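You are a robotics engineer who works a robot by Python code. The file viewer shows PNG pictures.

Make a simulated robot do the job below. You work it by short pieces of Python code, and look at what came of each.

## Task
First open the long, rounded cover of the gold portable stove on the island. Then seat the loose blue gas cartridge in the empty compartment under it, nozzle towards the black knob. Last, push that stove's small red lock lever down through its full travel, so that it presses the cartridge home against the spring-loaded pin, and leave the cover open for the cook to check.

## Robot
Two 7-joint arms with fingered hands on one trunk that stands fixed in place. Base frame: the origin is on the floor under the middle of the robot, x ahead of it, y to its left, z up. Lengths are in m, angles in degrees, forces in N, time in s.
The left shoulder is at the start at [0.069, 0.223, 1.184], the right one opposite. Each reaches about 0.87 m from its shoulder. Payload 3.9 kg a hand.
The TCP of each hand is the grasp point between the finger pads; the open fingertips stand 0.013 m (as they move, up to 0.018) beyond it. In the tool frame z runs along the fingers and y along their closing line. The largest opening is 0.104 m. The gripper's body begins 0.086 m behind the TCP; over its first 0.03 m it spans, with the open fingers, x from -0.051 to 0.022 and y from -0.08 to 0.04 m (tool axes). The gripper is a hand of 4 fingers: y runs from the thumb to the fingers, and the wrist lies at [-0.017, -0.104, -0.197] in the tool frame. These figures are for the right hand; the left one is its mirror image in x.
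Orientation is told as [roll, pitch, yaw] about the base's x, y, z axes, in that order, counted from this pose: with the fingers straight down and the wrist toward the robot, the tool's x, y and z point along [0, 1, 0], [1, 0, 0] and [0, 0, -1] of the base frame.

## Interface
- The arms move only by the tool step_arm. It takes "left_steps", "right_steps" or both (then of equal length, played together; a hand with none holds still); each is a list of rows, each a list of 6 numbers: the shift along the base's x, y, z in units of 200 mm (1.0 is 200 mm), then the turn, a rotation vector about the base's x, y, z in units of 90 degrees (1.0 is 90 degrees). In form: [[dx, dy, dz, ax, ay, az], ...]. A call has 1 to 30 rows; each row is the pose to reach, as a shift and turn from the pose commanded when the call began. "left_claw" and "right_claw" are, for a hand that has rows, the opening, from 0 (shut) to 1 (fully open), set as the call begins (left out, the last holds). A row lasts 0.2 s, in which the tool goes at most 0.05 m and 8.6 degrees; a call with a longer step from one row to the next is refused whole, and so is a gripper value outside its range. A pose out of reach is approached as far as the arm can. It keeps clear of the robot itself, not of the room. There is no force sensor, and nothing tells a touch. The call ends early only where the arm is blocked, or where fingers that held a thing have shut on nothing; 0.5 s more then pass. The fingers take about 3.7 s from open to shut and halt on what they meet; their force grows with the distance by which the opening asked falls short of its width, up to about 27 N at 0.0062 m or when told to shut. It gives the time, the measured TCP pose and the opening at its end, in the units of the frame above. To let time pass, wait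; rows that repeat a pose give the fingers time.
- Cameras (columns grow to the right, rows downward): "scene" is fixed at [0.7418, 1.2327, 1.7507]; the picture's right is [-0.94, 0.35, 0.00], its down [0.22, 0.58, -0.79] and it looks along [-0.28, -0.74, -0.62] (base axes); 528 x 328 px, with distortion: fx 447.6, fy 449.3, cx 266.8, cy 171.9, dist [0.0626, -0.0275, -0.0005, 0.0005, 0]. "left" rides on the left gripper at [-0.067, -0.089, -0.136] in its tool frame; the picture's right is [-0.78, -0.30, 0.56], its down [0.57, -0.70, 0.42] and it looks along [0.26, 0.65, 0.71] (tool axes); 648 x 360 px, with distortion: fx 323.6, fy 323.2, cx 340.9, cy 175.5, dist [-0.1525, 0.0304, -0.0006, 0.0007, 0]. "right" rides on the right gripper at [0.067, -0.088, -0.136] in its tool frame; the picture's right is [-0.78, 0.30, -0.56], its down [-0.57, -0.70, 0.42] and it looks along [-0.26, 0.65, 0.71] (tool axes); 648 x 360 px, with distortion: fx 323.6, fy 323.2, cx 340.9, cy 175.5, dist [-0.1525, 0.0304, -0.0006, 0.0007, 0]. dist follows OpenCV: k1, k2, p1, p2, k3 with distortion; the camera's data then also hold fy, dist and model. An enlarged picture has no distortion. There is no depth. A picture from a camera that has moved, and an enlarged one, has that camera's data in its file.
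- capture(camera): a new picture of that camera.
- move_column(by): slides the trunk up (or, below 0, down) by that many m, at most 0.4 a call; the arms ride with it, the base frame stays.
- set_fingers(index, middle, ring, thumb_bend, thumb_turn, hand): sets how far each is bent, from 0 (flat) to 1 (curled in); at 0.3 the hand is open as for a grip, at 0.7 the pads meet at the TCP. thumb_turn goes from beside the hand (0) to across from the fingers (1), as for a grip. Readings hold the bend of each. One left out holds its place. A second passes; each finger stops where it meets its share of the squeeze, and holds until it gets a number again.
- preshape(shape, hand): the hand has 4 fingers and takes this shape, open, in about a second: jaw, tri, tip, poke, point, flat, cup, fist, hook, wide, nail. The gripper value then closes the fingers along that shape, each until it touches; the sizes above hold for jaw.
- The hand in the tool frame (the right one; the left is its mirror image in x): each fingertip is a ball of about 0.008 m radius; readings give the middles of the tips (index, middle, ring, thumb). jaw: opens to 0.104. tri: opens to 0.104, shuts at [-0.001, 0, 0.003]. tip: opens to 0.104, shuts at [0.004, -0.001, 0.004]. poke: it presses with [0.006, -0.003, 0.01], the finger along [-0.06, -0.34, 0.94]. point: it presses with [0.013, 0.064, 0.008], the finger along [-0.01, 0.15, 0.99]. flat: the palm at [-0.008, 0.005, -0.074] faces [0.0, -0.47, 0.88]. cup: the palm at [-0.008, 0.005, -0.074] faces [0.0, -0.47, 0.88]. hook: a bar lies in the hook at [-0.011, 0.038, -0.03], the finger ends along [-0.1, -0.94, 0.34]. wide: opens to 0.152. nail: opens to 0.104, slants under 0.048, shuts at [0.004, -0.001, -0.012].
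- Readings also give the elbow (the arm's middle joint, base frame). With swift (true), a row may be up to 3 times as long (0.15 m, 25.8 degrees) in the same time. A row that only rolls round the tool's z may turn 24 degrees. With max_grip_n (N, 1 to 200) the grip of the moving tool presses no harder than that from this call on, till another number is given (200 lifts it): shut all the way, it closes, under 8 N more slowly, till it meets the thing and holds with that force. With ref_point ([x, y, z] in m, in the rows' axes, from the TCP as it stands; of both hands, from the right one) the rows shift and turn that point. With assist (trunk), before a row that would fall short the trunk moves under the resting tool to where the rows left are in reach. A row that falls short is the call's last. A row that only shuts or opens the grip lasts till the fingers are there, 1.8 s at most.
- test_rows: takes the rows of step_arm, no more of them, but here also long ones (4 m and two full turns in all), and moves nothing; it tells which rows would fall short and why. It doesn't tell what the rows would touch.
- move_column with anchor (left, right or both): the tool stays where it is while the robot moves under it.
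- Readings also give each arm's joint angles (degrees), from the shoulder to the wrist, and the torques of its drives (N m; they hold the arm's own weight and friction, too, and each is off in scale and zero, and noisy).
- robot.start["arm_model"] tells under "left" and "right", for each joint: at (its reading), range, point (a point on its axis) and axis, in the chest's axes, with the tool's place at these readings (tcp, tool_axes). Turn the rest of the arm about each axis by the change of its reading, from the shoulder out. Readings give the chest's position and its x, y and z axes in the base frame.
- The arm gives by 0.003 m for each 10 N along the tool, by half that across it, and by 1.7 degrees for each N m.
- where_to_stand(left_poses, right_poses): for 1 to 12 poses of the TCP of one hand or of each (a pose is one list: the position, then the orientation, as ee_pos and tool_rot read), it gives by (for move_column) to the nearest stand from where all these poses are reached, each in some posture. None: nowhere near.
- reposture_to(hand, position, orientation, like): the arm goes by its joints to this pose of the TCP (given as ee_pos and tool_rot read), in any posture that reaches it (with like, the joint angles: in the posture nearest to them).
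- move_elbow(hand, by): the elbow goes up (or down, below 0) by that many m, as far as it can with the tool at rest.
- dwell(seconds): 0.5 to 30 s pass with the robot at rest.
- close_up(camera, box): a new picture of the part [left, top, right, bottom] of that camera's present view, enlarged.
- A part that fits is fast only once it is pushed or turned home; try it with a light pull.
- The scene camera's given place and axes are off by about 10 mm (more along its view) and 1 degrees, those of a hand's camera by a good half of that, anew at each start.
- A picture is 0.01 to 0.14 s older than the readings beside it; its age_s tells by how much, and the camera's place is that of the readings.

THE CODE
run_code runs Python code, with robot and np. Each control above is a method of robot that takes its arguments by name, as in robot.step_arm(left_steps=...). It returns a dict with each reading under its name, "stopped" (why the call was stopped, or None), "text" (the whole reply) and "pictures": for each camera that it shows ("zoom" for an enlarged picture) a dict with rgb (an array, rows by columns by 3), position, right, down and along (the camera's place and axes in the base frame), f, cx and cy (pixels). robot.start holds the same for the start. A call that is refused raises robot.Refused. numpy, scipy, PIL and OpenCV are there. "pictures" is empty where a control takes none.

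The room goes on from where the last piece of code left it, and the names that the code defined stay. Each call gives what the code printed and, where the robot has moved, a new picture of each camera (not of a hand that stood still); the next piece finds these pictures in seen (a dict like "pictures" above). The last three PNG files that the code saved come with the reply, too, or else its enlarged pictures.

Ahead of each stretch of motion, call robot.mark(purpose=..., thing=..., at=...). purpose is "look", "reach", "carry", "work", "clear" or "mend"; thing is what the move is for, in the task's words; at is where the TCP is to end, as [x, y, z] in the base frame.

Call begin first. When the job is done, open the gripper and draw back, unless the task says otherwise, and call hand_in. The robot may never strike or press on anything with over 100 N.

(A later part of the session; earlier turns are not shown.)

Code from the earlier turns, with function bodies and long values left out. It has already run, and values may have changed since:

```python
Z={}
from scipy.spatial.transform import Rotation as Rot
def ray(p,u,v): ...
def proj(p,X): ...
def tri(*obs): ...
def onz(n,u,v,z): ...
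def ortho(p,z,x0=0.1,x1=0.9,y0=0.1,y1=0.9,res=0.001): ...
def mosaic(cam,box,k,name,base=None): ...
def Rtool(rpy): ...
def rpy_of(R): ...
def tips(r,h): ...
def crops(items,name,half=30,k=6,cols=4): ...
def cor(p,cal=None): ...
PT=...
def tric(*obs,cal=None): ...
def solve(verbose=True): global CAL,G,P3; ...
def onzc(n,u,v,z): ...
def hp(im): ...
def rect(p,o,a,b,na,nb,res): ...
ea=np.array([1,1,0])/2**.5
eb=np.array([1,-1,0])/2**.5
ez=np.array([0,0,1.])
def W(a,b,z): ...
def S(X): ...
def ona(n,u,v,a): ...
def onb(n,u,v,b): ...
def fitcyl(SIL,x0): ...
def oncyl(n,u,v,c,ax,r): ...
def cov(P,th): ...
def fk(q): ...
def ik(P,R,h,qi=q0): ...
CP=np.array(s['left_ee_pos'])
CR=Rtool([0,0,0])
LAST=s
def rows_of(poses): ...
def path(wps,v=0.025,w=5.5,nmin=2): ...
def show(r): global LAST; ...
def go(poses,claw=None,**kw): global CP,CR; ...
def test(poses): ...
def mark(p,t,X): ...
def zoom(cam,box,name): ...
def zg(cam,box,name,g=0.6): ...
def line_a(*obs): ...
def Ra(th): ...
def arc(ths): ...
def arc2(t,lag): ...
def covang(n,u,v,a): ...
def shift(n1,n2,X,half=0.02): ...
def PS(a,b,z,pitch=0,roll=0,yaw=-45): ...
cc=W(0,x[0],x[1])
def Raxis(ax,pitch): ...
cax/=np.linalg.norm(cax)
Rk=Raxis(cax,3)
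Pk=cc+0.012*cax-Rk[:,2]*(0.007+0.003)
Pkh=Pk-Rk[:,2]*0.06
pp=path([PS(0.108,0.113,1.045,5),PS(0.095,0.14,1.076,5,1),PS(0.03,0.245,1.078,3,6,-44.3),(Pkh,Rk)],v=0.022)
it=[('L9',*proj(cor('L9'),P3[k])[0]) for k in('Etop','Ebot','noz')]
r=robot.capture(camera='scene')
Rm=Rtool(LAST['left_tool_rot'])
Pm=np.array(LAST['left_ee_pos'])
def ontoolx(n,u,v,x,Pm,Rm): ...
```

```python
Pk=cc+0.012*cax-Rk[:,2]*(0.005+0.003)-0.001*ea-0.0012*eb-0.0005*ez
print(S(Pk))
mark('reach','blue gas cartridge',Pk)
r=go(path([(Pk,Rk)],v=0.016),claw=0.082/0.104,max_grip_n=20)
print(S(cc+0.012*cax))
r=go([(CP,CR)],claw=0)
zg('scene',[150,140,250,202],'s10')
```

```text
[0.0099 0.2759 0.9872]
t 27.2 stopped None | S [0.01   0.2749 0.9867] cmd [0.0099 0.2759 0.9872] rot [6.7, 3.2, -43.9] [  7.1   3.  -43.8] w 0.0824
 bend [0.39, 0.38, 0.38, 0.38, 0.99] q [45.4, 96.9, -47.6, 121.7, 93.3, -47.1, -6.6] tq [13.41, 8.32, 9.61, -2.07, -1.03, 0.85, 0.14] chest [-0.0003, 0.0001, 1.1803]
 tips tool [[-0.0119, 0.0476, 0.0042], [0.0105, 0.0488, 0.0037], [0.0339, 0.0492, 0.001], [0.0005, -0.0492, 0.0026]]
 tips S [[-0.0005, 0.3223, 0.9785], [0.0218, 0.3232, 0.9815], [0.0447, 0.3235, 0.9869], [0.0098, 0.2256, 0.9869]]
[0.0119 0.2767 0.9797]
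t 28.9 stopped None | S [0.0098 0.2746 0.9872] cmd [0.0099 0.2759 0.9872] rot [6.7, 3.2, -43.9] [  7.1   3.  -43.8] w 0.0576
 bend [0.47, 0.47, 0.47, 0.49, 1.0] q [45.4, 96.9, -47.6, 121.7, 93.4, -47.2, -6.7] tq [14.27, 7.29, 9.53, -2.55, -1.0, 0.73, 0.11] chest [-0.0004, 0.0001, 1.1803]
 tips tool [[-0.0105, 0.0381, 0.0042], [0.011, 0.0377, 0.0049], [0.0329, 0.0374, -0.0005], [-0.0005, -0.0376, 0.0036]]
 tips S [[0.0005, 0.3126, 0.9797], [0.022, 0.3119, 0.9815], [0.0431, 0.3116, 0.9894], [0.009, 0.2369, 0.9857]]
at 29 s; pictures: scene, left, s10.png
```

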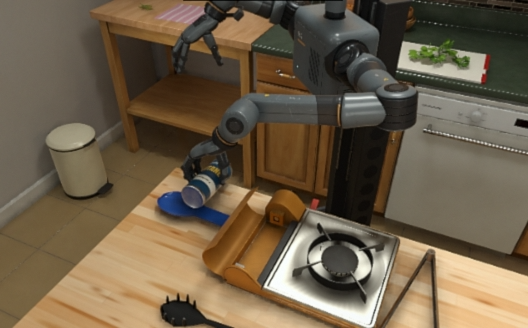

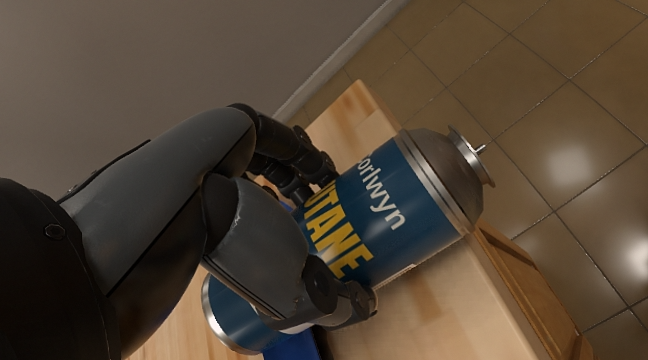

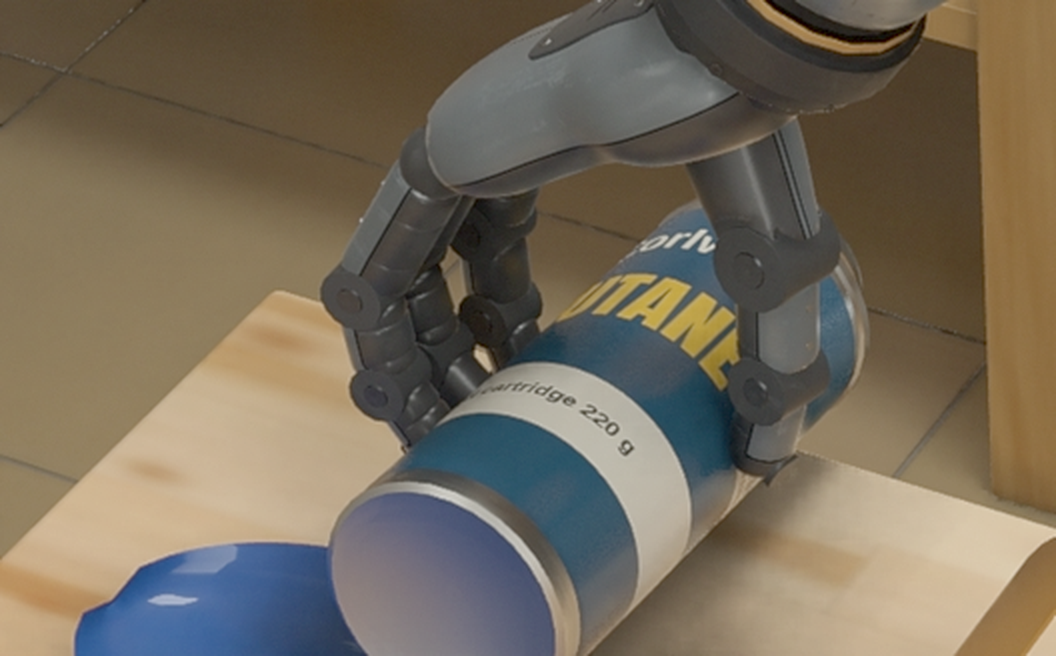

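```python
Z['left10']=dict(seen['left'],cam='left')
pp=path([PS(0.009,0.275,1.04,3,6,-44),PS(0.04,0.235,1.106,2,3,-44.5),PS(0.15,0.07,1.112,0,0,-45),PS(0.165,0.036,1.098,-2),PS(0.165,0.035,1.068,-3)],v=0.022)
test(pp);print(len(pp))
mark('carry','blue gas cartridge',W(0.165,0.0557,0.986))
r=go(pp)
r11=r
mosaic('left',[190,110,540,360],3,'L11')
mosaic('scene',[200,160,330,295],6,'S11')
```

```text
every row is in reach
left fingertips at the last pose, as now bent (base frame): [[0.505, 0.547, 1.066], [0.52, 0.562, 1.066], [0.535, 0.578, 1.07], [0.458, 0.608, 1.063]]
21
t 34.1 stopped None | S [0.1669 0.0372 1.0672] cmd [0.165 0.035 1.068] rot [0.0, -2.7, -45.2] [ -0.  -3. -45.] w 0.0574
 bend [0.47, 0.47, 0.47, 0.49, 1.0] q [40.6, 106.9, -43.1, 72.9, 142.8, -74.6, -66.1] tq [13.54, 14.79, 10.27, -3.8, 0.1, 0.57, 0.2] chest [0.0004, 0.0006, 1.1843]
 tips tool [[-0.0097, 0.0363, 0.0038], [0.011, 0.0377, 0.0049], [0.0329, 0.0374, -0.0005], [-0.0005, -0.0376, 0.0036]]
 tips S [[0.1571, 0.0736, 1.0651], [0.1777, 0.0751, 1.0641], [0.1996, 0.0746, 1.0695], [0.1665, -0.0002, 1.0618]]
L11 (834, 1213, 3) 6
S11 (806, 778, 3) 6
at 34 s; pictures: scene, left, L11.png, S11.png
```

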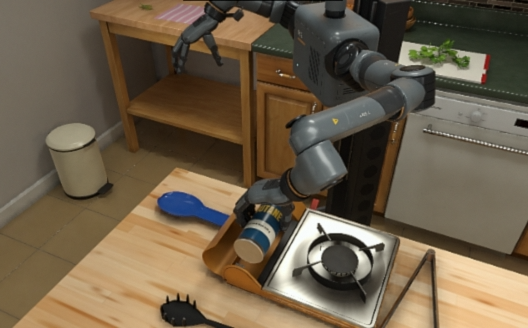

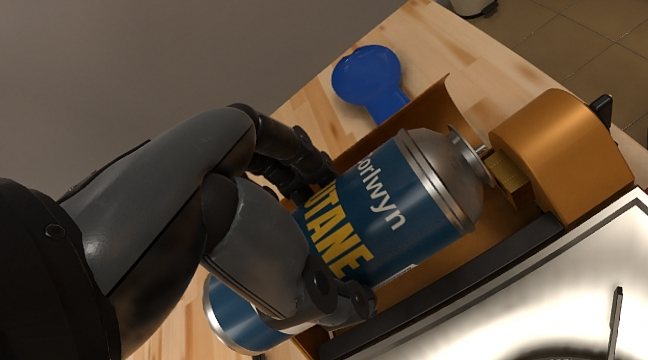

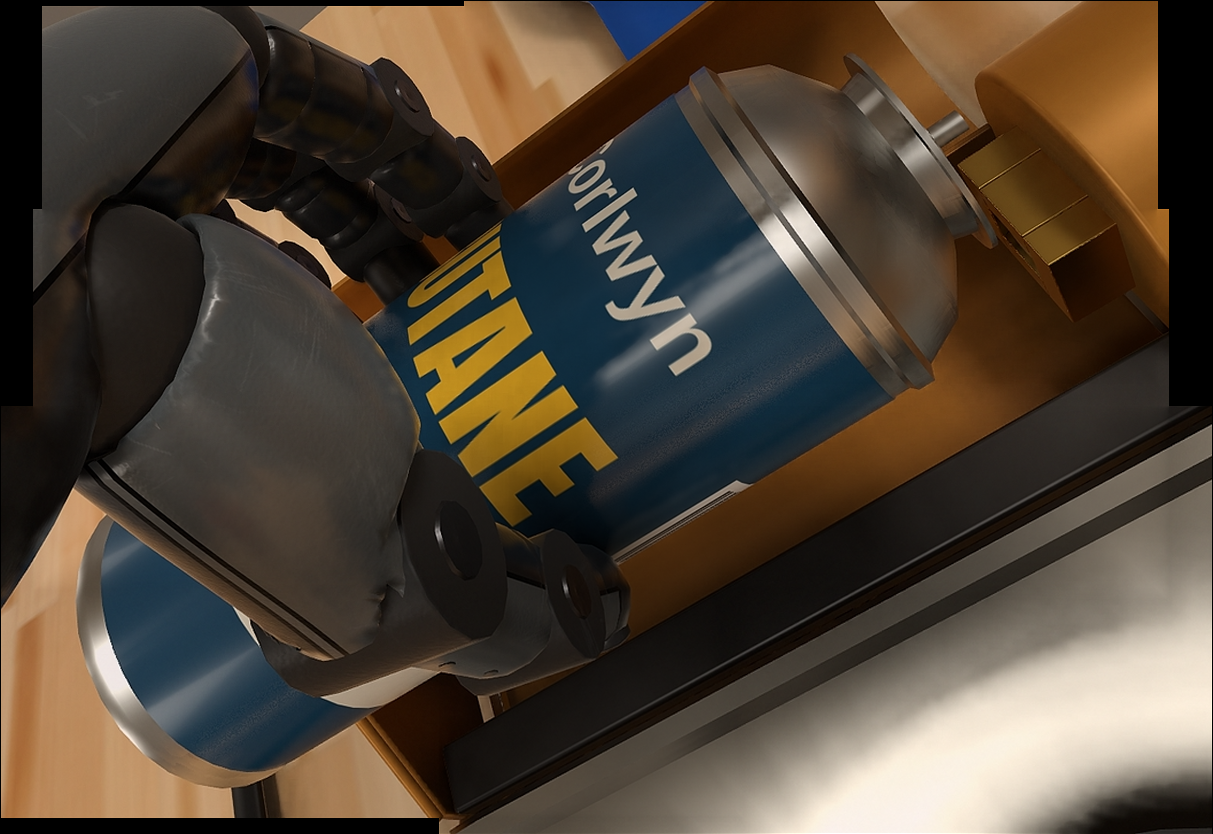

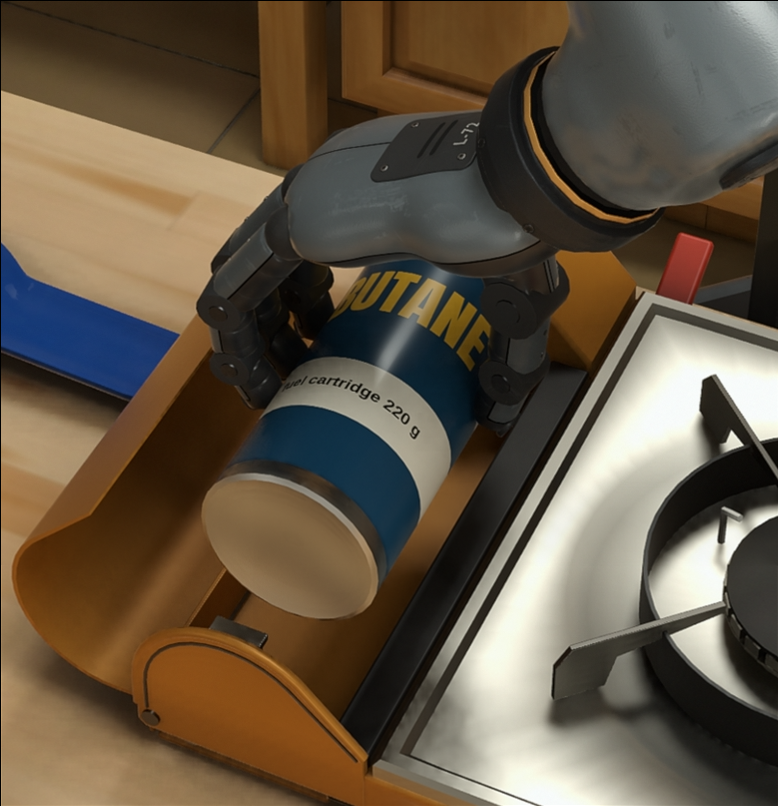

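```python
Rm=Rtool(r['left_tool_rot']);Pm=np.array(r['left_ee_pos'])
S2=[('L11',675,96),('L11',505,219),('L11',368,321),('L11',891,400),('L11',750,485),('L11',360,718),('L11',280,768)]
S3=[('S11',232,455),('S11',300,359),('S11',360,272),('S11',400,550),('S11',449,466),('S11',475,421)]
for SS in (S2+S3,):
    x=fitcyl(SS,[0.037,1.06,0,0,0.033])
    c2=W(0,x[0],x[1]);ax2=ea+x[2]*eb+x[3]*ez;ax2/=np.linalg.norm(ax2)
    print('axis at .07,.165,.255',S(c2+.07*ax2),S(c2+.165*ax2),S(c2+.255*ax2))
def onaxis(n,u,v,c,ax):
    o,d=ray(cor(n),u,v);t=np.linalg.lstsq(np.c_[ax,-d],o-c,rcond=None)[0];return t[0],np.linalg.norm(c+t[0]*ax-o-t[1]*d)
print('noz',onaxis('L11',961,120,c2,ax2),'base c',onaxis('S11',290,546,c2,ax2),'base L',oncyl('L11',95,688,c2,ax2,x[4]),'base S',oncyl('S11',310,482,c2,ax2,x[4]))
print('Etop',oncyl('L11',617,457,c2,ax2,x[4]),oncyl('S11',475,373,c2,ax2,x[4]),'ref',(P3['Etop']-P3['noz'])@cax,(P3['Ebot']-P3['noz'])@cax)
ks=['sock_ti','sock_bi','sock_m','sock_m2']
it=[('L11',*proj(cor('L11'),P3[k])[0]) for k in ks]+[('L11',961,120),('L11',617,457),('L11',455,810),('L11',492,708)];crops(it,'c1');print(it)
for nm,uv,xx in [('ring dip',(228,368),.041),('ring pip',(215,313),.041),('th ip',(500,384),.009),('th mp',(504,310),.011)]:
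    print(nm,ontoolx('S11',uv[0],uv[1],xx,Pm,Rm))
for nm,uv,xx in [('idx dip',(479,167),-.019),('idx pip',(406,94),-.021),('mid dip',(399,213),.002)]:
    print(nm,ontoolx('L11',uv[0],uv[1],xx,Pm,Rm))
```

```text
[ 0.0391  1.0576 -0.0128  0.0213  0.0324] [ 0.      0.0001 -0.0002  0.0001  0.0001 -0.0003 -0.      0.0002 -0.0002 -0.      0.0005  0.     -0.0003]
axis at .07,.165,.255 [0.07   0.0382 1.0591] [0.1649 0.037  1.0611] [0.2549 0.0359 1.0631]
noz (np.float64(0.07125390421087191), np.float64(0.0002631068785529591)) base c (np.float64(0.25699627500273825), np.float64(0.0007242200215754205)) base L 0.2530960378223324 base S 0.25539792578806897
Etop 0.14671044821672144 0.16682015308284986 ref 0.07491870017771608 0.09694741077689305
[('L11', np.float64(1050.4475583246463), np.float64(268.7579527794015)), ('L11', np.float64(1076.9491075917822), np.float64(325.95738271047475)), ('L11', np.float64(1024.6441791931288), np.float64(239.29628155595398)), ('L11', np.float64(981.1342176752862), np.float64(191.8928519508773)), ('L11', 961, 120), ('L11', 617, 457), ('L11', 455, 810), ('L11', 492, 708)]
ring dip [ 0.041   0.0469 -0.0125]
ring pip [ 0.041   0.0522 -0.0369]
th ip [ 0.009  -0.0425 -0.0182]
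th mp [ 0.011  -0.0419 -0.0554]
idx dip [-0.019   0.0411 -0.0135]
idx pip [-0.021   0.042  -0.0389]
mid dip [ 0.002   0.0454 -0.0127]
at 34 s; pictures: c1.png
```

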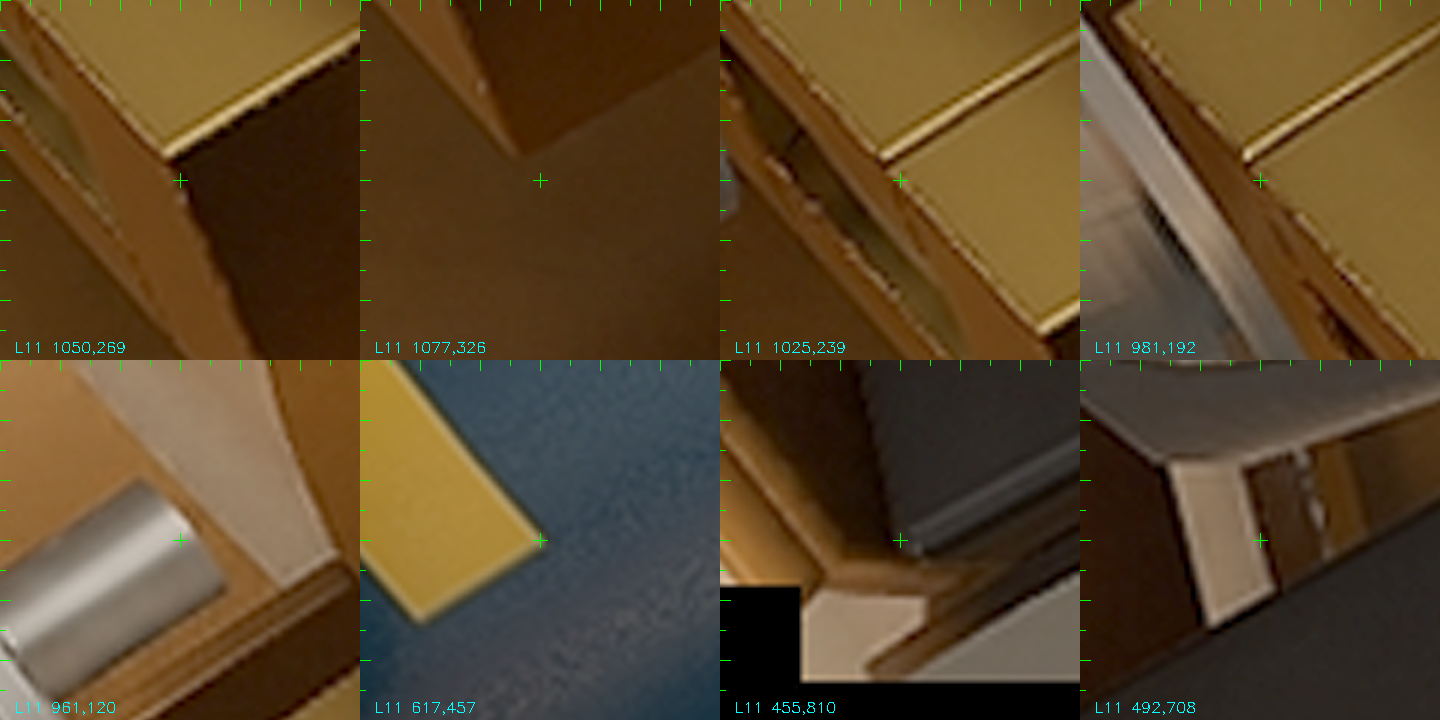

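```python
NOZt=Rm.T@(c2+0.0712*ax2-Pm);BASt=Rm.T@(c2+0.2555*ax2-Pm);print(NOZt,BASt)
def canS(r):
    R=Rtool(r['left_tool_rot']);P=np.array(r['left_ee_pos']);print('nozzle',S(P+R@NOZt),'base',S(P+R@BASt))
for z in (1.005,1.01,1.013):print(z,S(onzc('S8',217.5,465.8,z)),S(onzc('S8',266,484,z)))
pp=path([PS(0.160,0.039,1.052,-4,0,-45.6),PS(0.160,0.042,1.025,-5,0,-45.6),PS(0.163,0.046,1.008,-5,0,-45.6)],v=0.011)
r=go(pp);canS(r)
zg('left',[440,115,548,175],'l12');zg('scene',[205,215,293,280],'s12')
print(proj(cor('l12'),np.array([P3[k] for k in ks]))*2)
```

```text
[-0.0957  0.001   0.0081] [ 0.0885 -0.0018  0.0041]
1.005 [0.2508 0.068  1.005 ] [0.2509 0.0488 1.005 ]
1.01 [0.2545 0.0659 1.01  ] [0.2546 0.0468 1.01  ]
1.013 [0.2567 0.0646 1.013 ] [0.2568 0.0456 1.013 ]
t 36.0 stopped None | S [0.1638 0.0461 1.0085] cmd [0.163 0.046 1.008] rot [-0.3, -5.0, -45.6] [  0.   -5.  -45.6] w 0.0574
 bend [0.47, 0.47, 0.47, 0.49, 1.0] q [35.7, 104.7, -45.7, 74.2, 147.3, -67.6, -72.3] tq [14.16, 15.47, 10.34, -3.79, 0.22, 0.5, 0.22] chest [0.0003, 0.0007, 1.1843]
 tips tool [[-0.0097, 0.0363, 0.0038], [0.011, 0.0377, 0.0049], [0.0329, 0.0374, -0.0005], [-0.0005, -0.0376, 0.0036]]
 tips S [[0.1537, 0.0825, 1.0079], [0.1743, 0.0842, 1.0068], [0.1963, 0.0837, 1.0121], [0.1636, 0.009, 1.0016]]
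nozzle [0.068  0.0467 1.001 ] base [0.2523 0.0456 1.0038]
[[656.0155 555.5362]
 [809.4263 870.543 ]
 [545.4536 439.3849]
 [364.1056 259.1238]]
at 36 s; pictures: scene, left, l12.png, s12.png
```

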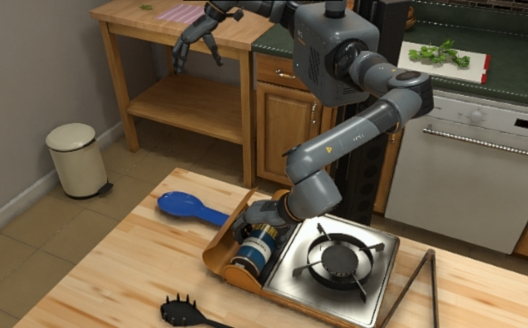

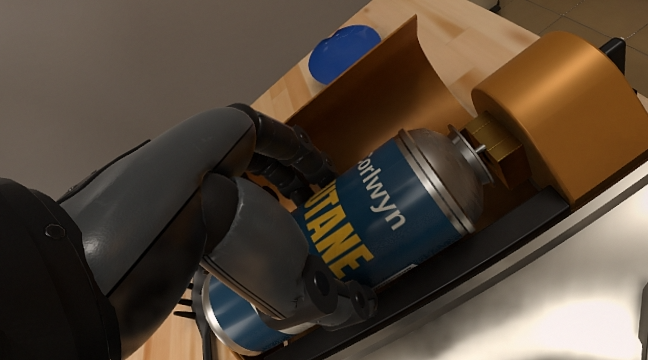

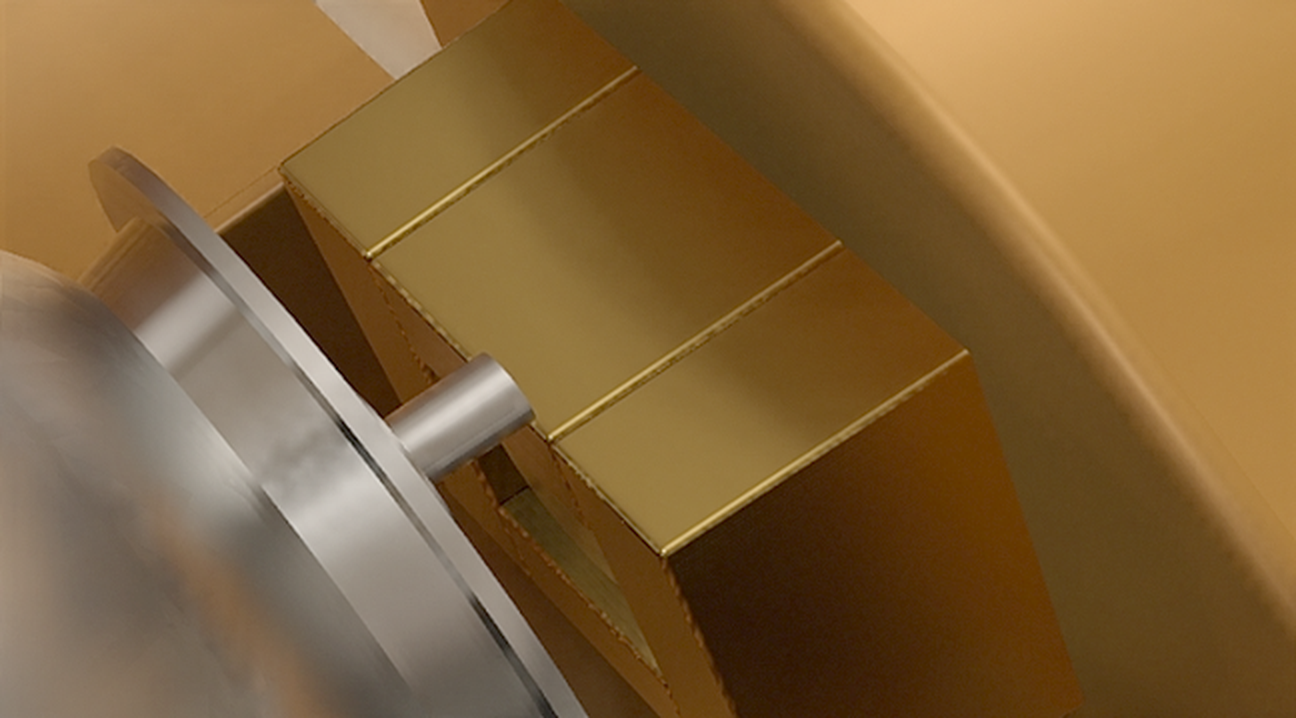

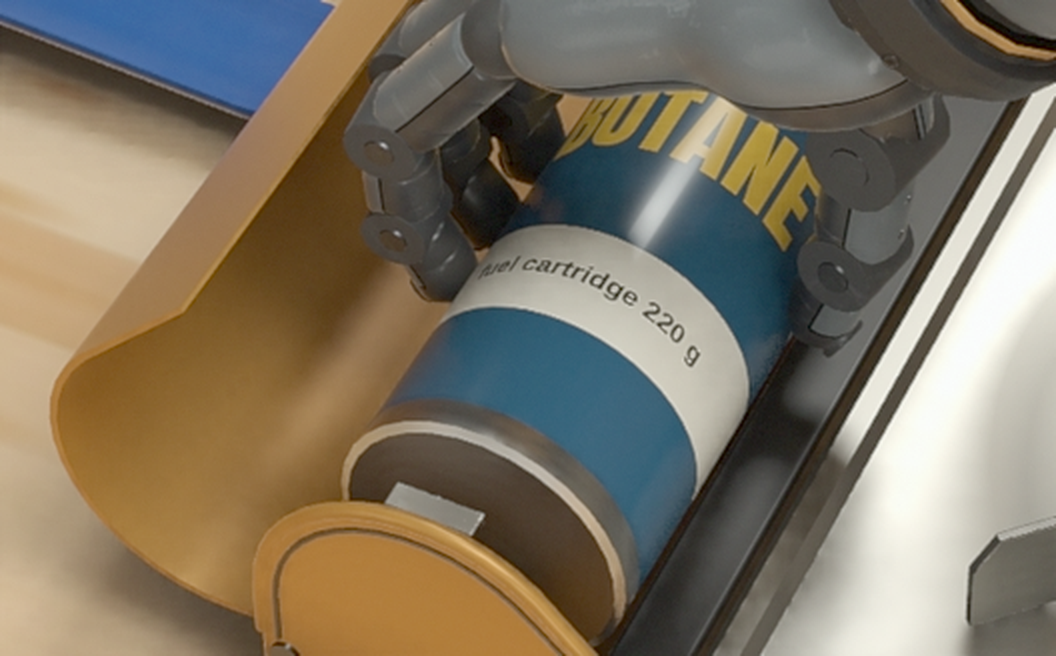

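```python
pp=[PS(0.1645,0.0465,1.006,-4.7,0,-45.6),PS(0.165,0.049,1.001,-3.5,-0.2,-45.6),PS(0.165,0.052,0.996,-2,-0.4,-45.6),PS(0.165,0.0545,0.992,-0.7,-0.6,-45.6),PS(0.165,0.0555,0.9895,0,-0.6,-45.6)]
r=go(pp);canS(r)
zg('left',[440,115,548,175],'l13');zg('scene',[205,215,293,280],'s13');zg('left',[270,250,432,340],'l13b')
```

```text
t 37.3 stopped None | S [0.1652 0.0559 0.9897] cmd [0.165  0.0555 0.9895] rot [-0.9, -0.4, -45.6] [ -0.6   0.  -45.6] w 0.0574
 bend [0.47, 0.47, 0.47, 0.49, 0.99] q [37.5, 101.6, -46.1, 75.7, 139.1, -67.1, -66.8] tq [14.28, 14.68, 10.9, -3.06, 0.32, 0.61, 0.13] chest [0.0003, 0.0008, 1.1843]
 tips tool [[-0.0097, 0.0363, 0.0038], [0.011, 0.0377, 0.0049], [0.0332, 0.0363, -0.0005], [-0.0007, -0.038, 0.0033]]
 tips S [[0.155, 0.0921, 0.9863], [0.1757, 0.0937, 0.9849], [0.198, 0.0925, 0.9899], [0.1648, 0.0179, 0.9861]]
nozzle [0.0694 0.0559 0.9831] base [0.2537 0.055  0.9842]
at 37 s; pictures: scene, left, l13.png, s13.png, l13b.png
```

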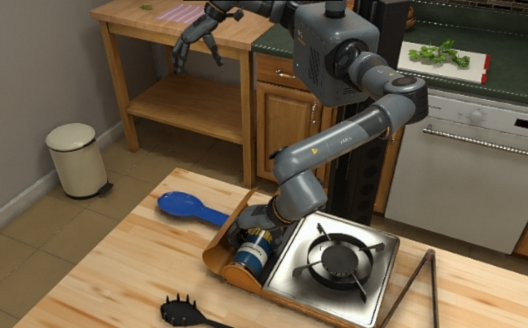

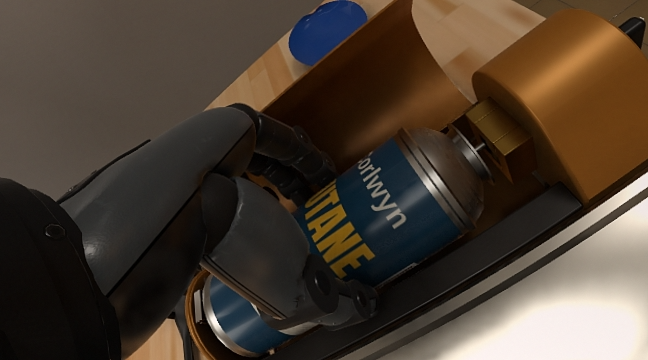

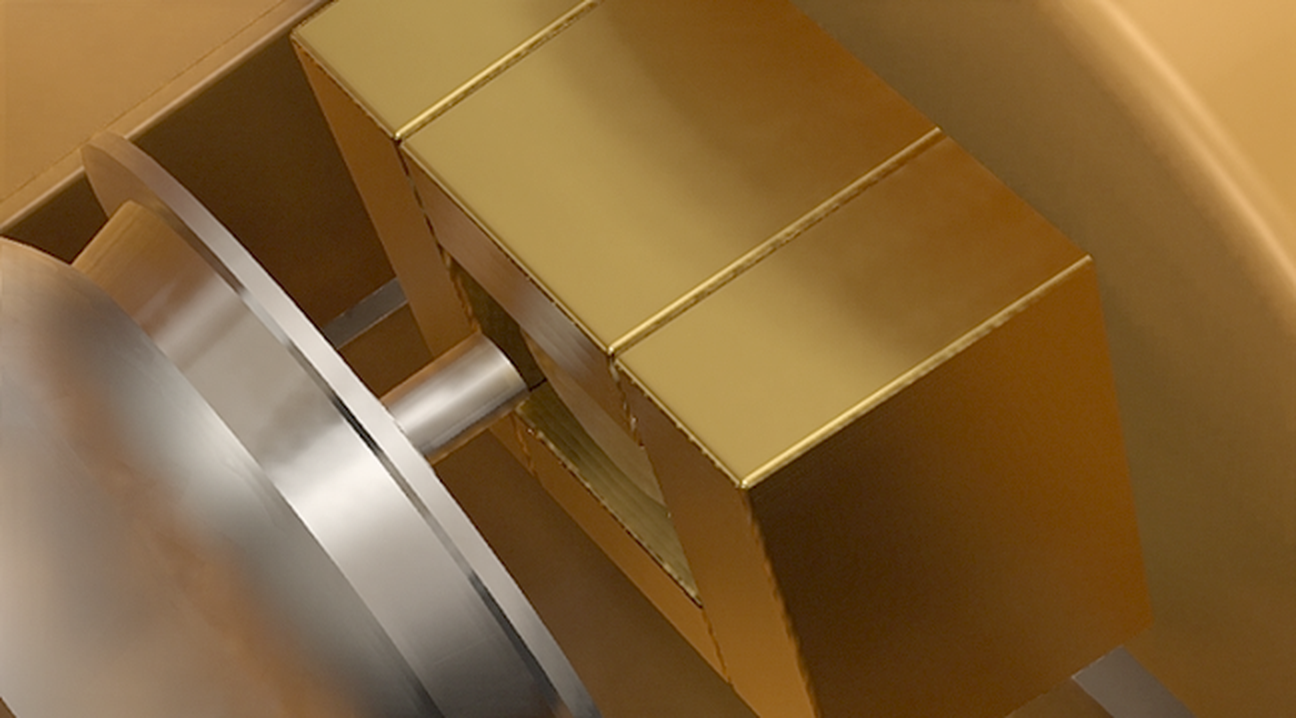

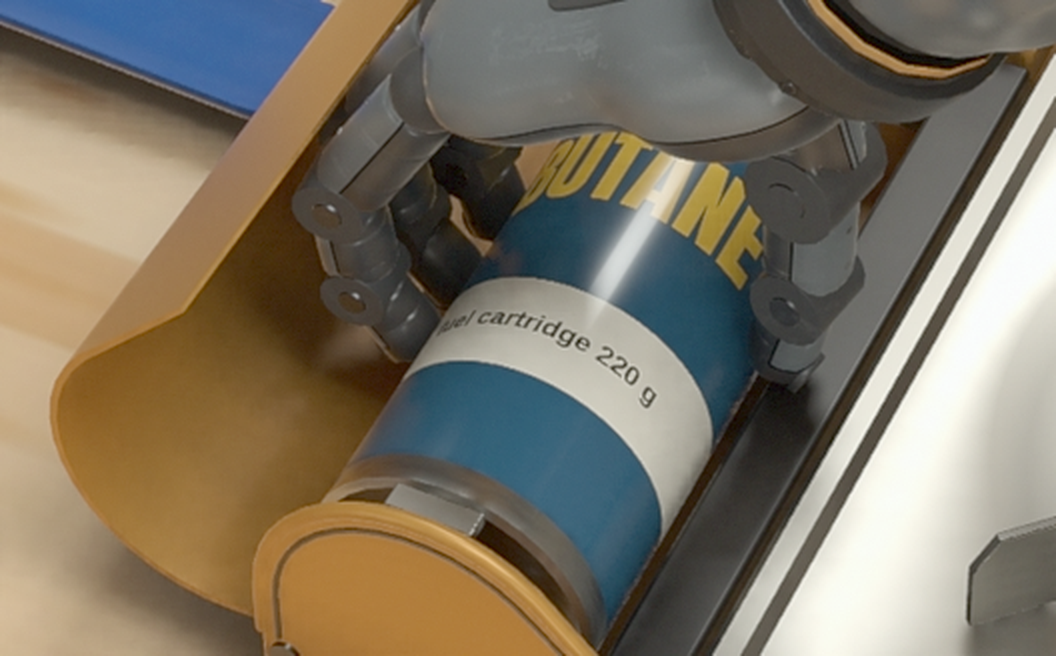

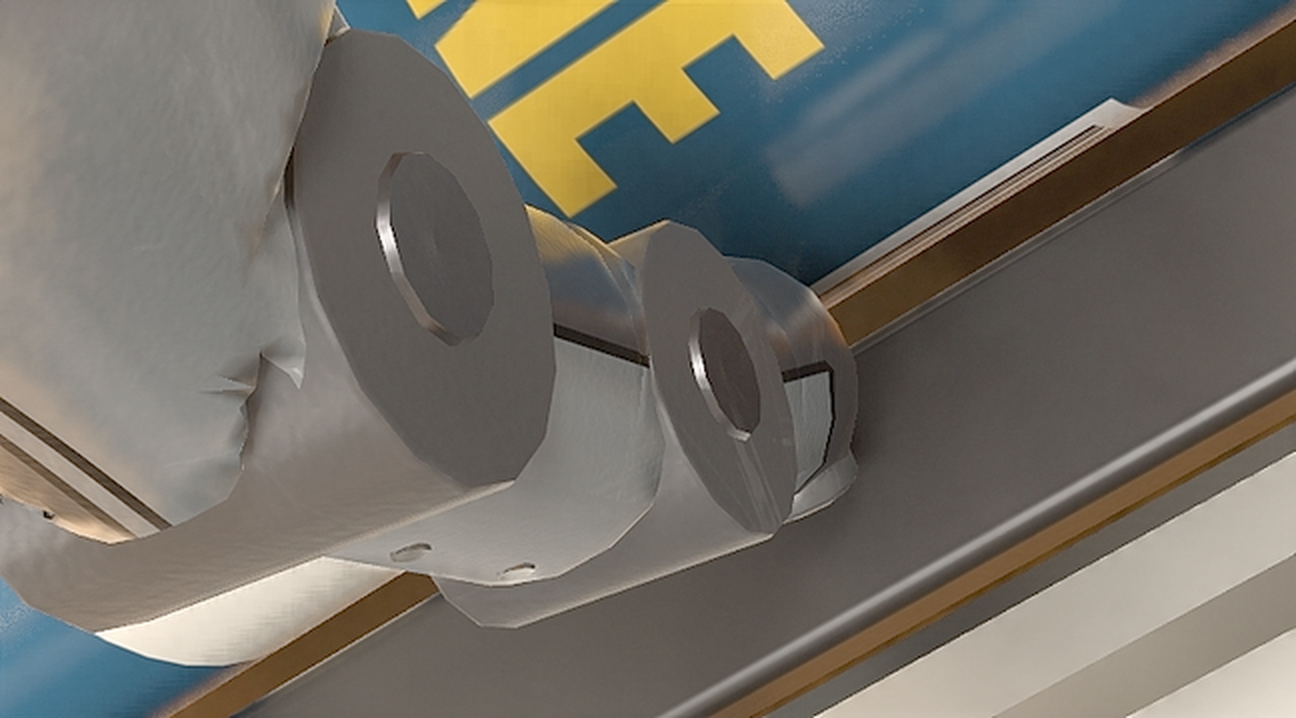

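```python
mark('clear','blue gas cartridge',W(0.16,0.035,1.05))
r=go([(CP,CR)],claw=0.070/0.104)
zg('left',[440,115,548,175],'l14');zg('scene',[205,215,293,280],'s14');zg('left',[170,270,332,360],'l14b')
```

```text
t 38.5 stopped None | S [0.1655 0.0551 0.9887] cmd [0.165  0.0555 0.9895] rot [-0.7, -0.2, -45.4] [ -0.6   0.  -45.6] w 0.072
 bend [0.43, 0.42, 0.43, 0.43, 0.99] q [37.3, 101.7, -46.1, 75.8, 139.1, -66.9, -67.0] tq [15.16, 13.79, 11.35, -2.75, 0.48, 0.76, 0.21] chest [-0.0001, 0.001, 1.1843]
 tips tool [[-0.0107, 0.0415, 0.0037], [0.0109, 0.0445, 0.0045], [0.0323, 0.043, -0.0003], [-0.0008, -0.0426, 0.0022]]
 tips S [[0.1545, 0.0965, 0.9853], [0.1761, 0.0997, 0.9842], [0.1975, 0.0983, 0.9888], [0.165, 0.0125, 0.9864]]
at 39 s; pictures: scene, left, l14.png, s14.png, l14b.png
```

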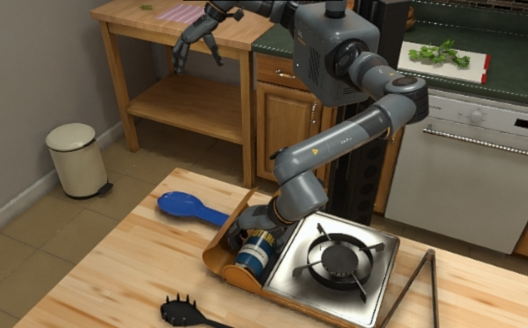

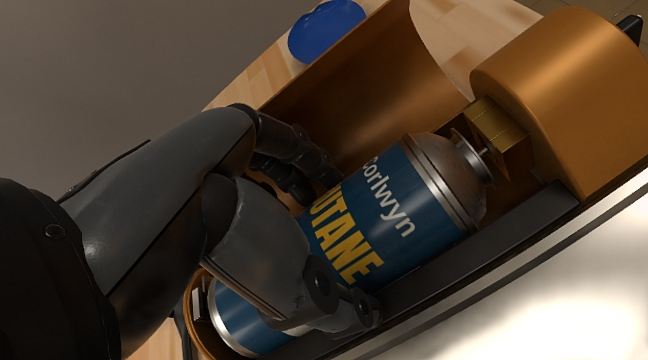

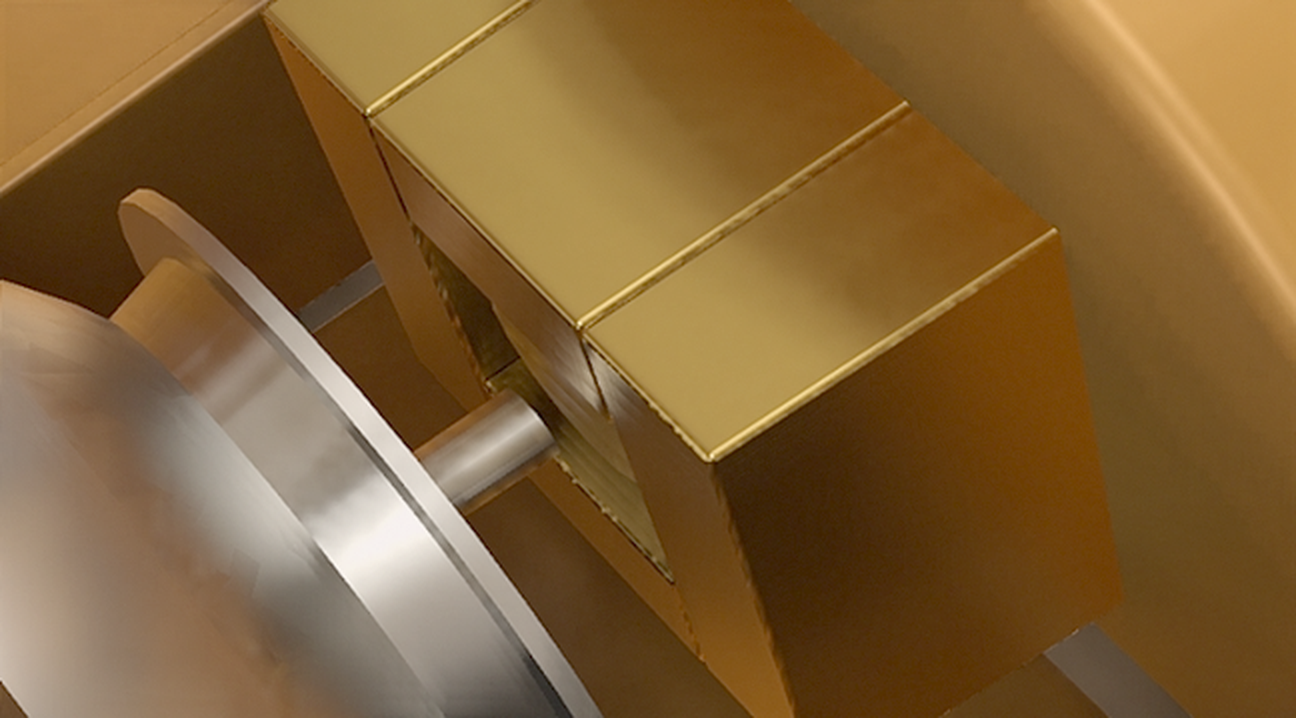

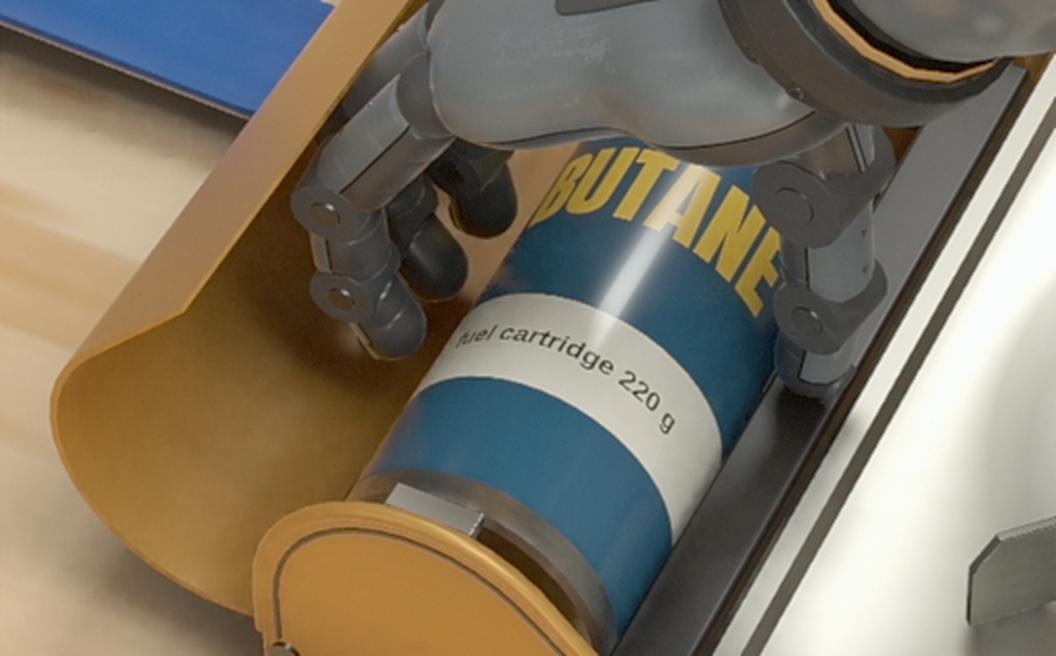

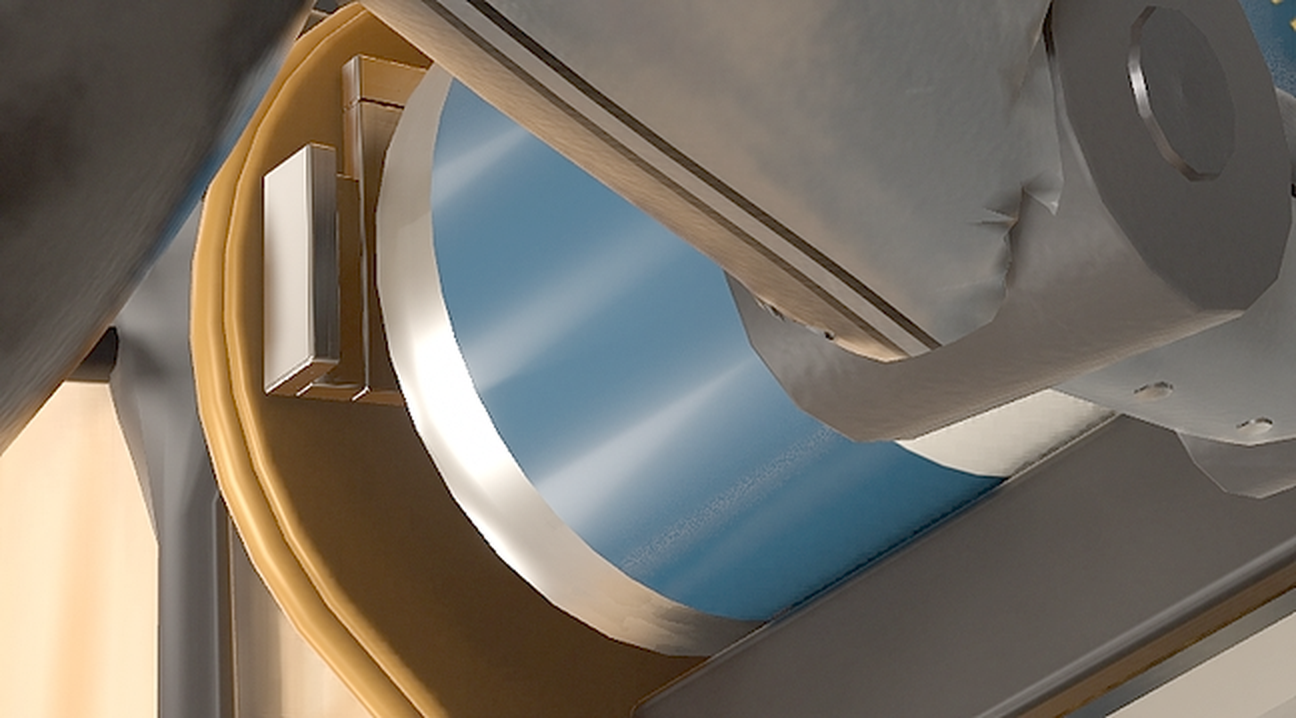

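```python
print('nozzle',onb('l14',534/2,421/2,0.055),onb('l14',534/2,421/2,0.053))
X=tric(('s14',399/2,483/2),('l14b',308/2,145/2));print('lip',S(X[0]),X[1])
X=tric(('s14',484/2,514/2),('l14b',315/2,360/2));print('lip',S(X[0]),X[1])
X=tric(('s14',767/2,316/2),(dict(seen['left'],cam='left'),361,283));print('Ebot',S(X[0]),X[1])
Z['left14']=dict(seen['left'],cam='left')
for nm,ob in {'tip o':[('S0',638.5,587.5),('L0',892,1067),('L1',1287,915)],'tip i':[('S0',653,592),('L0',886,1110),('L1',1351,985)],'base o':[('L0',812,1027),('L1',1131,997)],'base i':[('L0',805,1068),('L1',1186,1064)]}.items():
    X=tric(*ob);print(nm,S(X[0]),X[1])
print('front edge',S(onzc('L1',1400,1030,0.941)))
Rl=Rtool([0,-20,0]);TIP=np.array([-0.006,-0.003,0.01])
def PL(a,z,b=-0.0105): return (W(a,b,z)-Rl@TIP,Rl)
out=[PS(0.165,0.050,0.997,-4,0,-45.4),PS(0.165,0.041,1.007,-7),PS(0.163,0.030,1.025,-9),PS(0.13,0.015,1.062,-11,0,-38),PS(0.02,-0.008,1.065,-17,0,-10),PL(-0.027,1.045)]
pp=path(out,v=0.016);print(len(pp))
test(pp+[PL(-0.027,0.985),PL(-0.027,0.95)])
```

```text
nozzle [0.067 0.055 0.973] [0.0676 0.053  0.9764]
lip [0.256  0.0647 1.0114] [0.0005, 0.0005]
lip [0.2557 0.045  1.0111] [0.0007, 0.0007]
Ebot [0.1599 0.0239 0.9855] [0.0006, 0.0006]
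tip o [-0.0323 -0.0037  0.9852] [0.0003, 0.0005, 0.0008]
tip i [-0.0326 -0.0165  0.9846] [0.0005, 0.0006, 0.0011]
base o [-0.0043 -0.0035  0.9693] [0.0005, 0.0005]
base i [-0.0047 -0.0167  0.9701] [0.0007, 0.0007]
front edge [-0.0403 -0.0263  0.941 ]
18
left hand would fall short: row 17, 18, 19 (row 17: joint 4 at its end (1 is at the shoulder); short by 0.006 m and 1.0 degrees; another posture of the arm reaches the last pose; with assist the robot looks for a place from which the rows are in reach)
left fingertips at the last pose, as now bent (base frame): [[0.357, 0.473, 0.971], [0.359, 0.495, 0.971], [0.357, 0.517, 0.975], [0.276, 0.483, 0.942]]
at 39 s; pictures: scene
```

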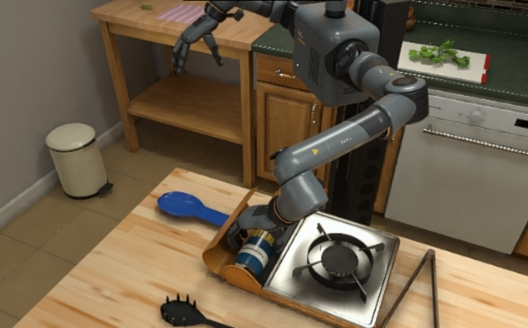

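```python
for pit,yw in [(-14,0),(-12,-8),(-10,0),(-8,0),(-15,-15)]:
    Rl=Rtool([0,pit,yw])
    out=[PS(0.165,0.050,0.997,-4,0,-45.4),PS(0.165,0.041,1.007,-7),PS(0.163,0.030,1.025,-9),PS(0.13,0.015,1.062,-9,0,-39),PS(0.02,-0.008,1.065,pit,0,yw-8),PL(-0.027,1.04)]
    pp=path(out,v=0.016);print(pit,yw,len(pp))
    test(pp+[PL(-0.027,0.985),PL(-0.027,0.95)])
```

```text
-14 0 18
left hand would fall short: row 18, 19 (row 18: joint 1, 4 at its end (1 is at the shoulder); short by 0.006 m and 1.0 degrees; another posture of the arm reaches the last pose; with assist the robot looks for a place from which the rows are in reach)
left fingertips at the last pose, as now bent (base frame): [[0.359, 0.473, 0.966], [0.361, 0.495, 0.967], [0.359, 0.517, 0.97], [0.276, 0.483, 0.946]]
-12 -8 18
every row is in reach
left fingertips at the last pose, as now bent (base frame): [[0.359, 0.467, 0.965], [0.364, 0.488, 0.965], [0.365, 0.51, 0.969], [0.277, 0.489, 0.948]]
-10 0 18
left hand would fall short: row 19 (row 19: joint 1, 4 at its end (1 is at the shoulder); short by 0.037 m and 0.0 degrees; another posture of the arm reaches the last pose; with assist the robot looks for a place from which the rows are in reach)
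left fingertips at the last pose, as now bent (base frame): [[0.36, 0.473, 0.963], [0.362, 0.495, 0.964], [0.361, 0.517, 0.967], [0.275, 0.483, 0.949]]
-8 0 18
every row is in reach
left fingertips at the last pose, as now bent (base frame): [[0.361, 0.473, 0.962], [0.363, 0.495, 0.962], [0.361, 0.517, 0.966], [0.275, 0.483, 0.951]]
-15 -15 18
every row is in reach
left fingertips at the last pose, as now bent (base frame): [[0.356, 0.462, 0.967], [0.364, 0.483, 0.968], [0.368, 0.505, 0.971], [0.278, 0.493, 0.946]]
at 39 s; pictures: scene
```

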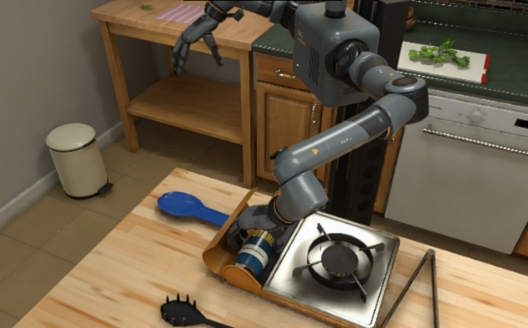

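```python
pp=path([PS(0.165,0.050,0.997,-4,0,-45.4),PS(0.165,0.041,1.007,-7),PS(0.16,0.022,1.034,-10)],v=0.009)
mark('clear','blue gas cartridge',pp[-1][0]+0.08*ez)
r=go(pp)
if not r['stopped']:
    r=robot.move_column(by=0.08);CP=CP+0.08*ez;show(r)
for pit,yw in [(-18,0),(-15,5)]:
    Rl=Rtool([0,pit,yw])
    pp=path([PS(0.02,-0.008,1.075,pit,0,yw-8),PL(-0.027,1.005)]);test(pp+[PL(-0.027,0.985),PL(-0.027,0.95)])
zg('scene',[195,180,335,290],'s15')
```

```text
t 40.8 stopped None | S [0.1602 0.0227 1.0331] cmd [0.16  0.022 1.034] rot [0.0, -9.8, -45.1] [  0. -10. -45.] w 0.0718
 bend [0.43, 0.43, 0.43, 0.42, 0.99] q [32.4, 108.7, -45.1, 70.8, 157.4, -70.6, -78.4] tq [11.37, 14.14, 8.51, -4.53, 0.03, 0.23, 0.1] chest [-0.0001, 0.0001, 1.1843]
 tips tool [[-0.0107, 0.0415, 0.0037], [0.0103, 0.0426, 0.004], [0.0323, 0.043, -0.0003], [0.0005, -0.0442, 0.0025]]
 tips S [[0.1494, 0.0642, 1.0365], [0.1704, 0.0654, 1.0364], [0.1924, 0.0651, 1.0407], [0.1607, -0.0204, 1.0231]]
t 42.3 stopped None | S [0.1618 0.0245 1.1125] cmd [0.16  0.022 1.114] rot [-0.1, -9.8, -45.1] [  0. -10. -45.] w 0.0719
 bend [0.43, 0.43, 0.43, 0.42, 0.99] q [36.3, 108.6, -48.9, 70.8, 157.3, -70.7, -78.4] tq [11.47, 14.47, 8.52, -4.02, 0.07, 0.21, 0.21] chest [-0.0001, 0.0011, 1.2644]
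 tips tool [[-0.0107, 0.0415, 0.0037], [0.0103, 0.0426, 0.004], [0.0323, 0.043, -0.0003], [0.0005, -0.0442, 0.0025]]
 tips S [[0.151, 0.066, 1.1159], [0.172, 0.0671, 1.1158], [0.194, 0.0669, 1.1201], [0.1624, -0.0187, 1.1025]]
every row is in reach
left fingertips at the last pose, as now bent (base frame): [[0.359, 0.473, 0.969], [0.36, 0.495, 0.969], [0.359, 0.517, 0.973], [0.277, 0.484, 0.944]]
every row is in reach
left fingertips at the last pose, as now bent (base frame): [[0.36, 0.477, 0.967], [0.359, 0.499, 0.967], [0.356, 0.521, 0.971], [0.276, 0.48, 0.946]]
at 42 s; pictures: scene, right, left, s15.png
```

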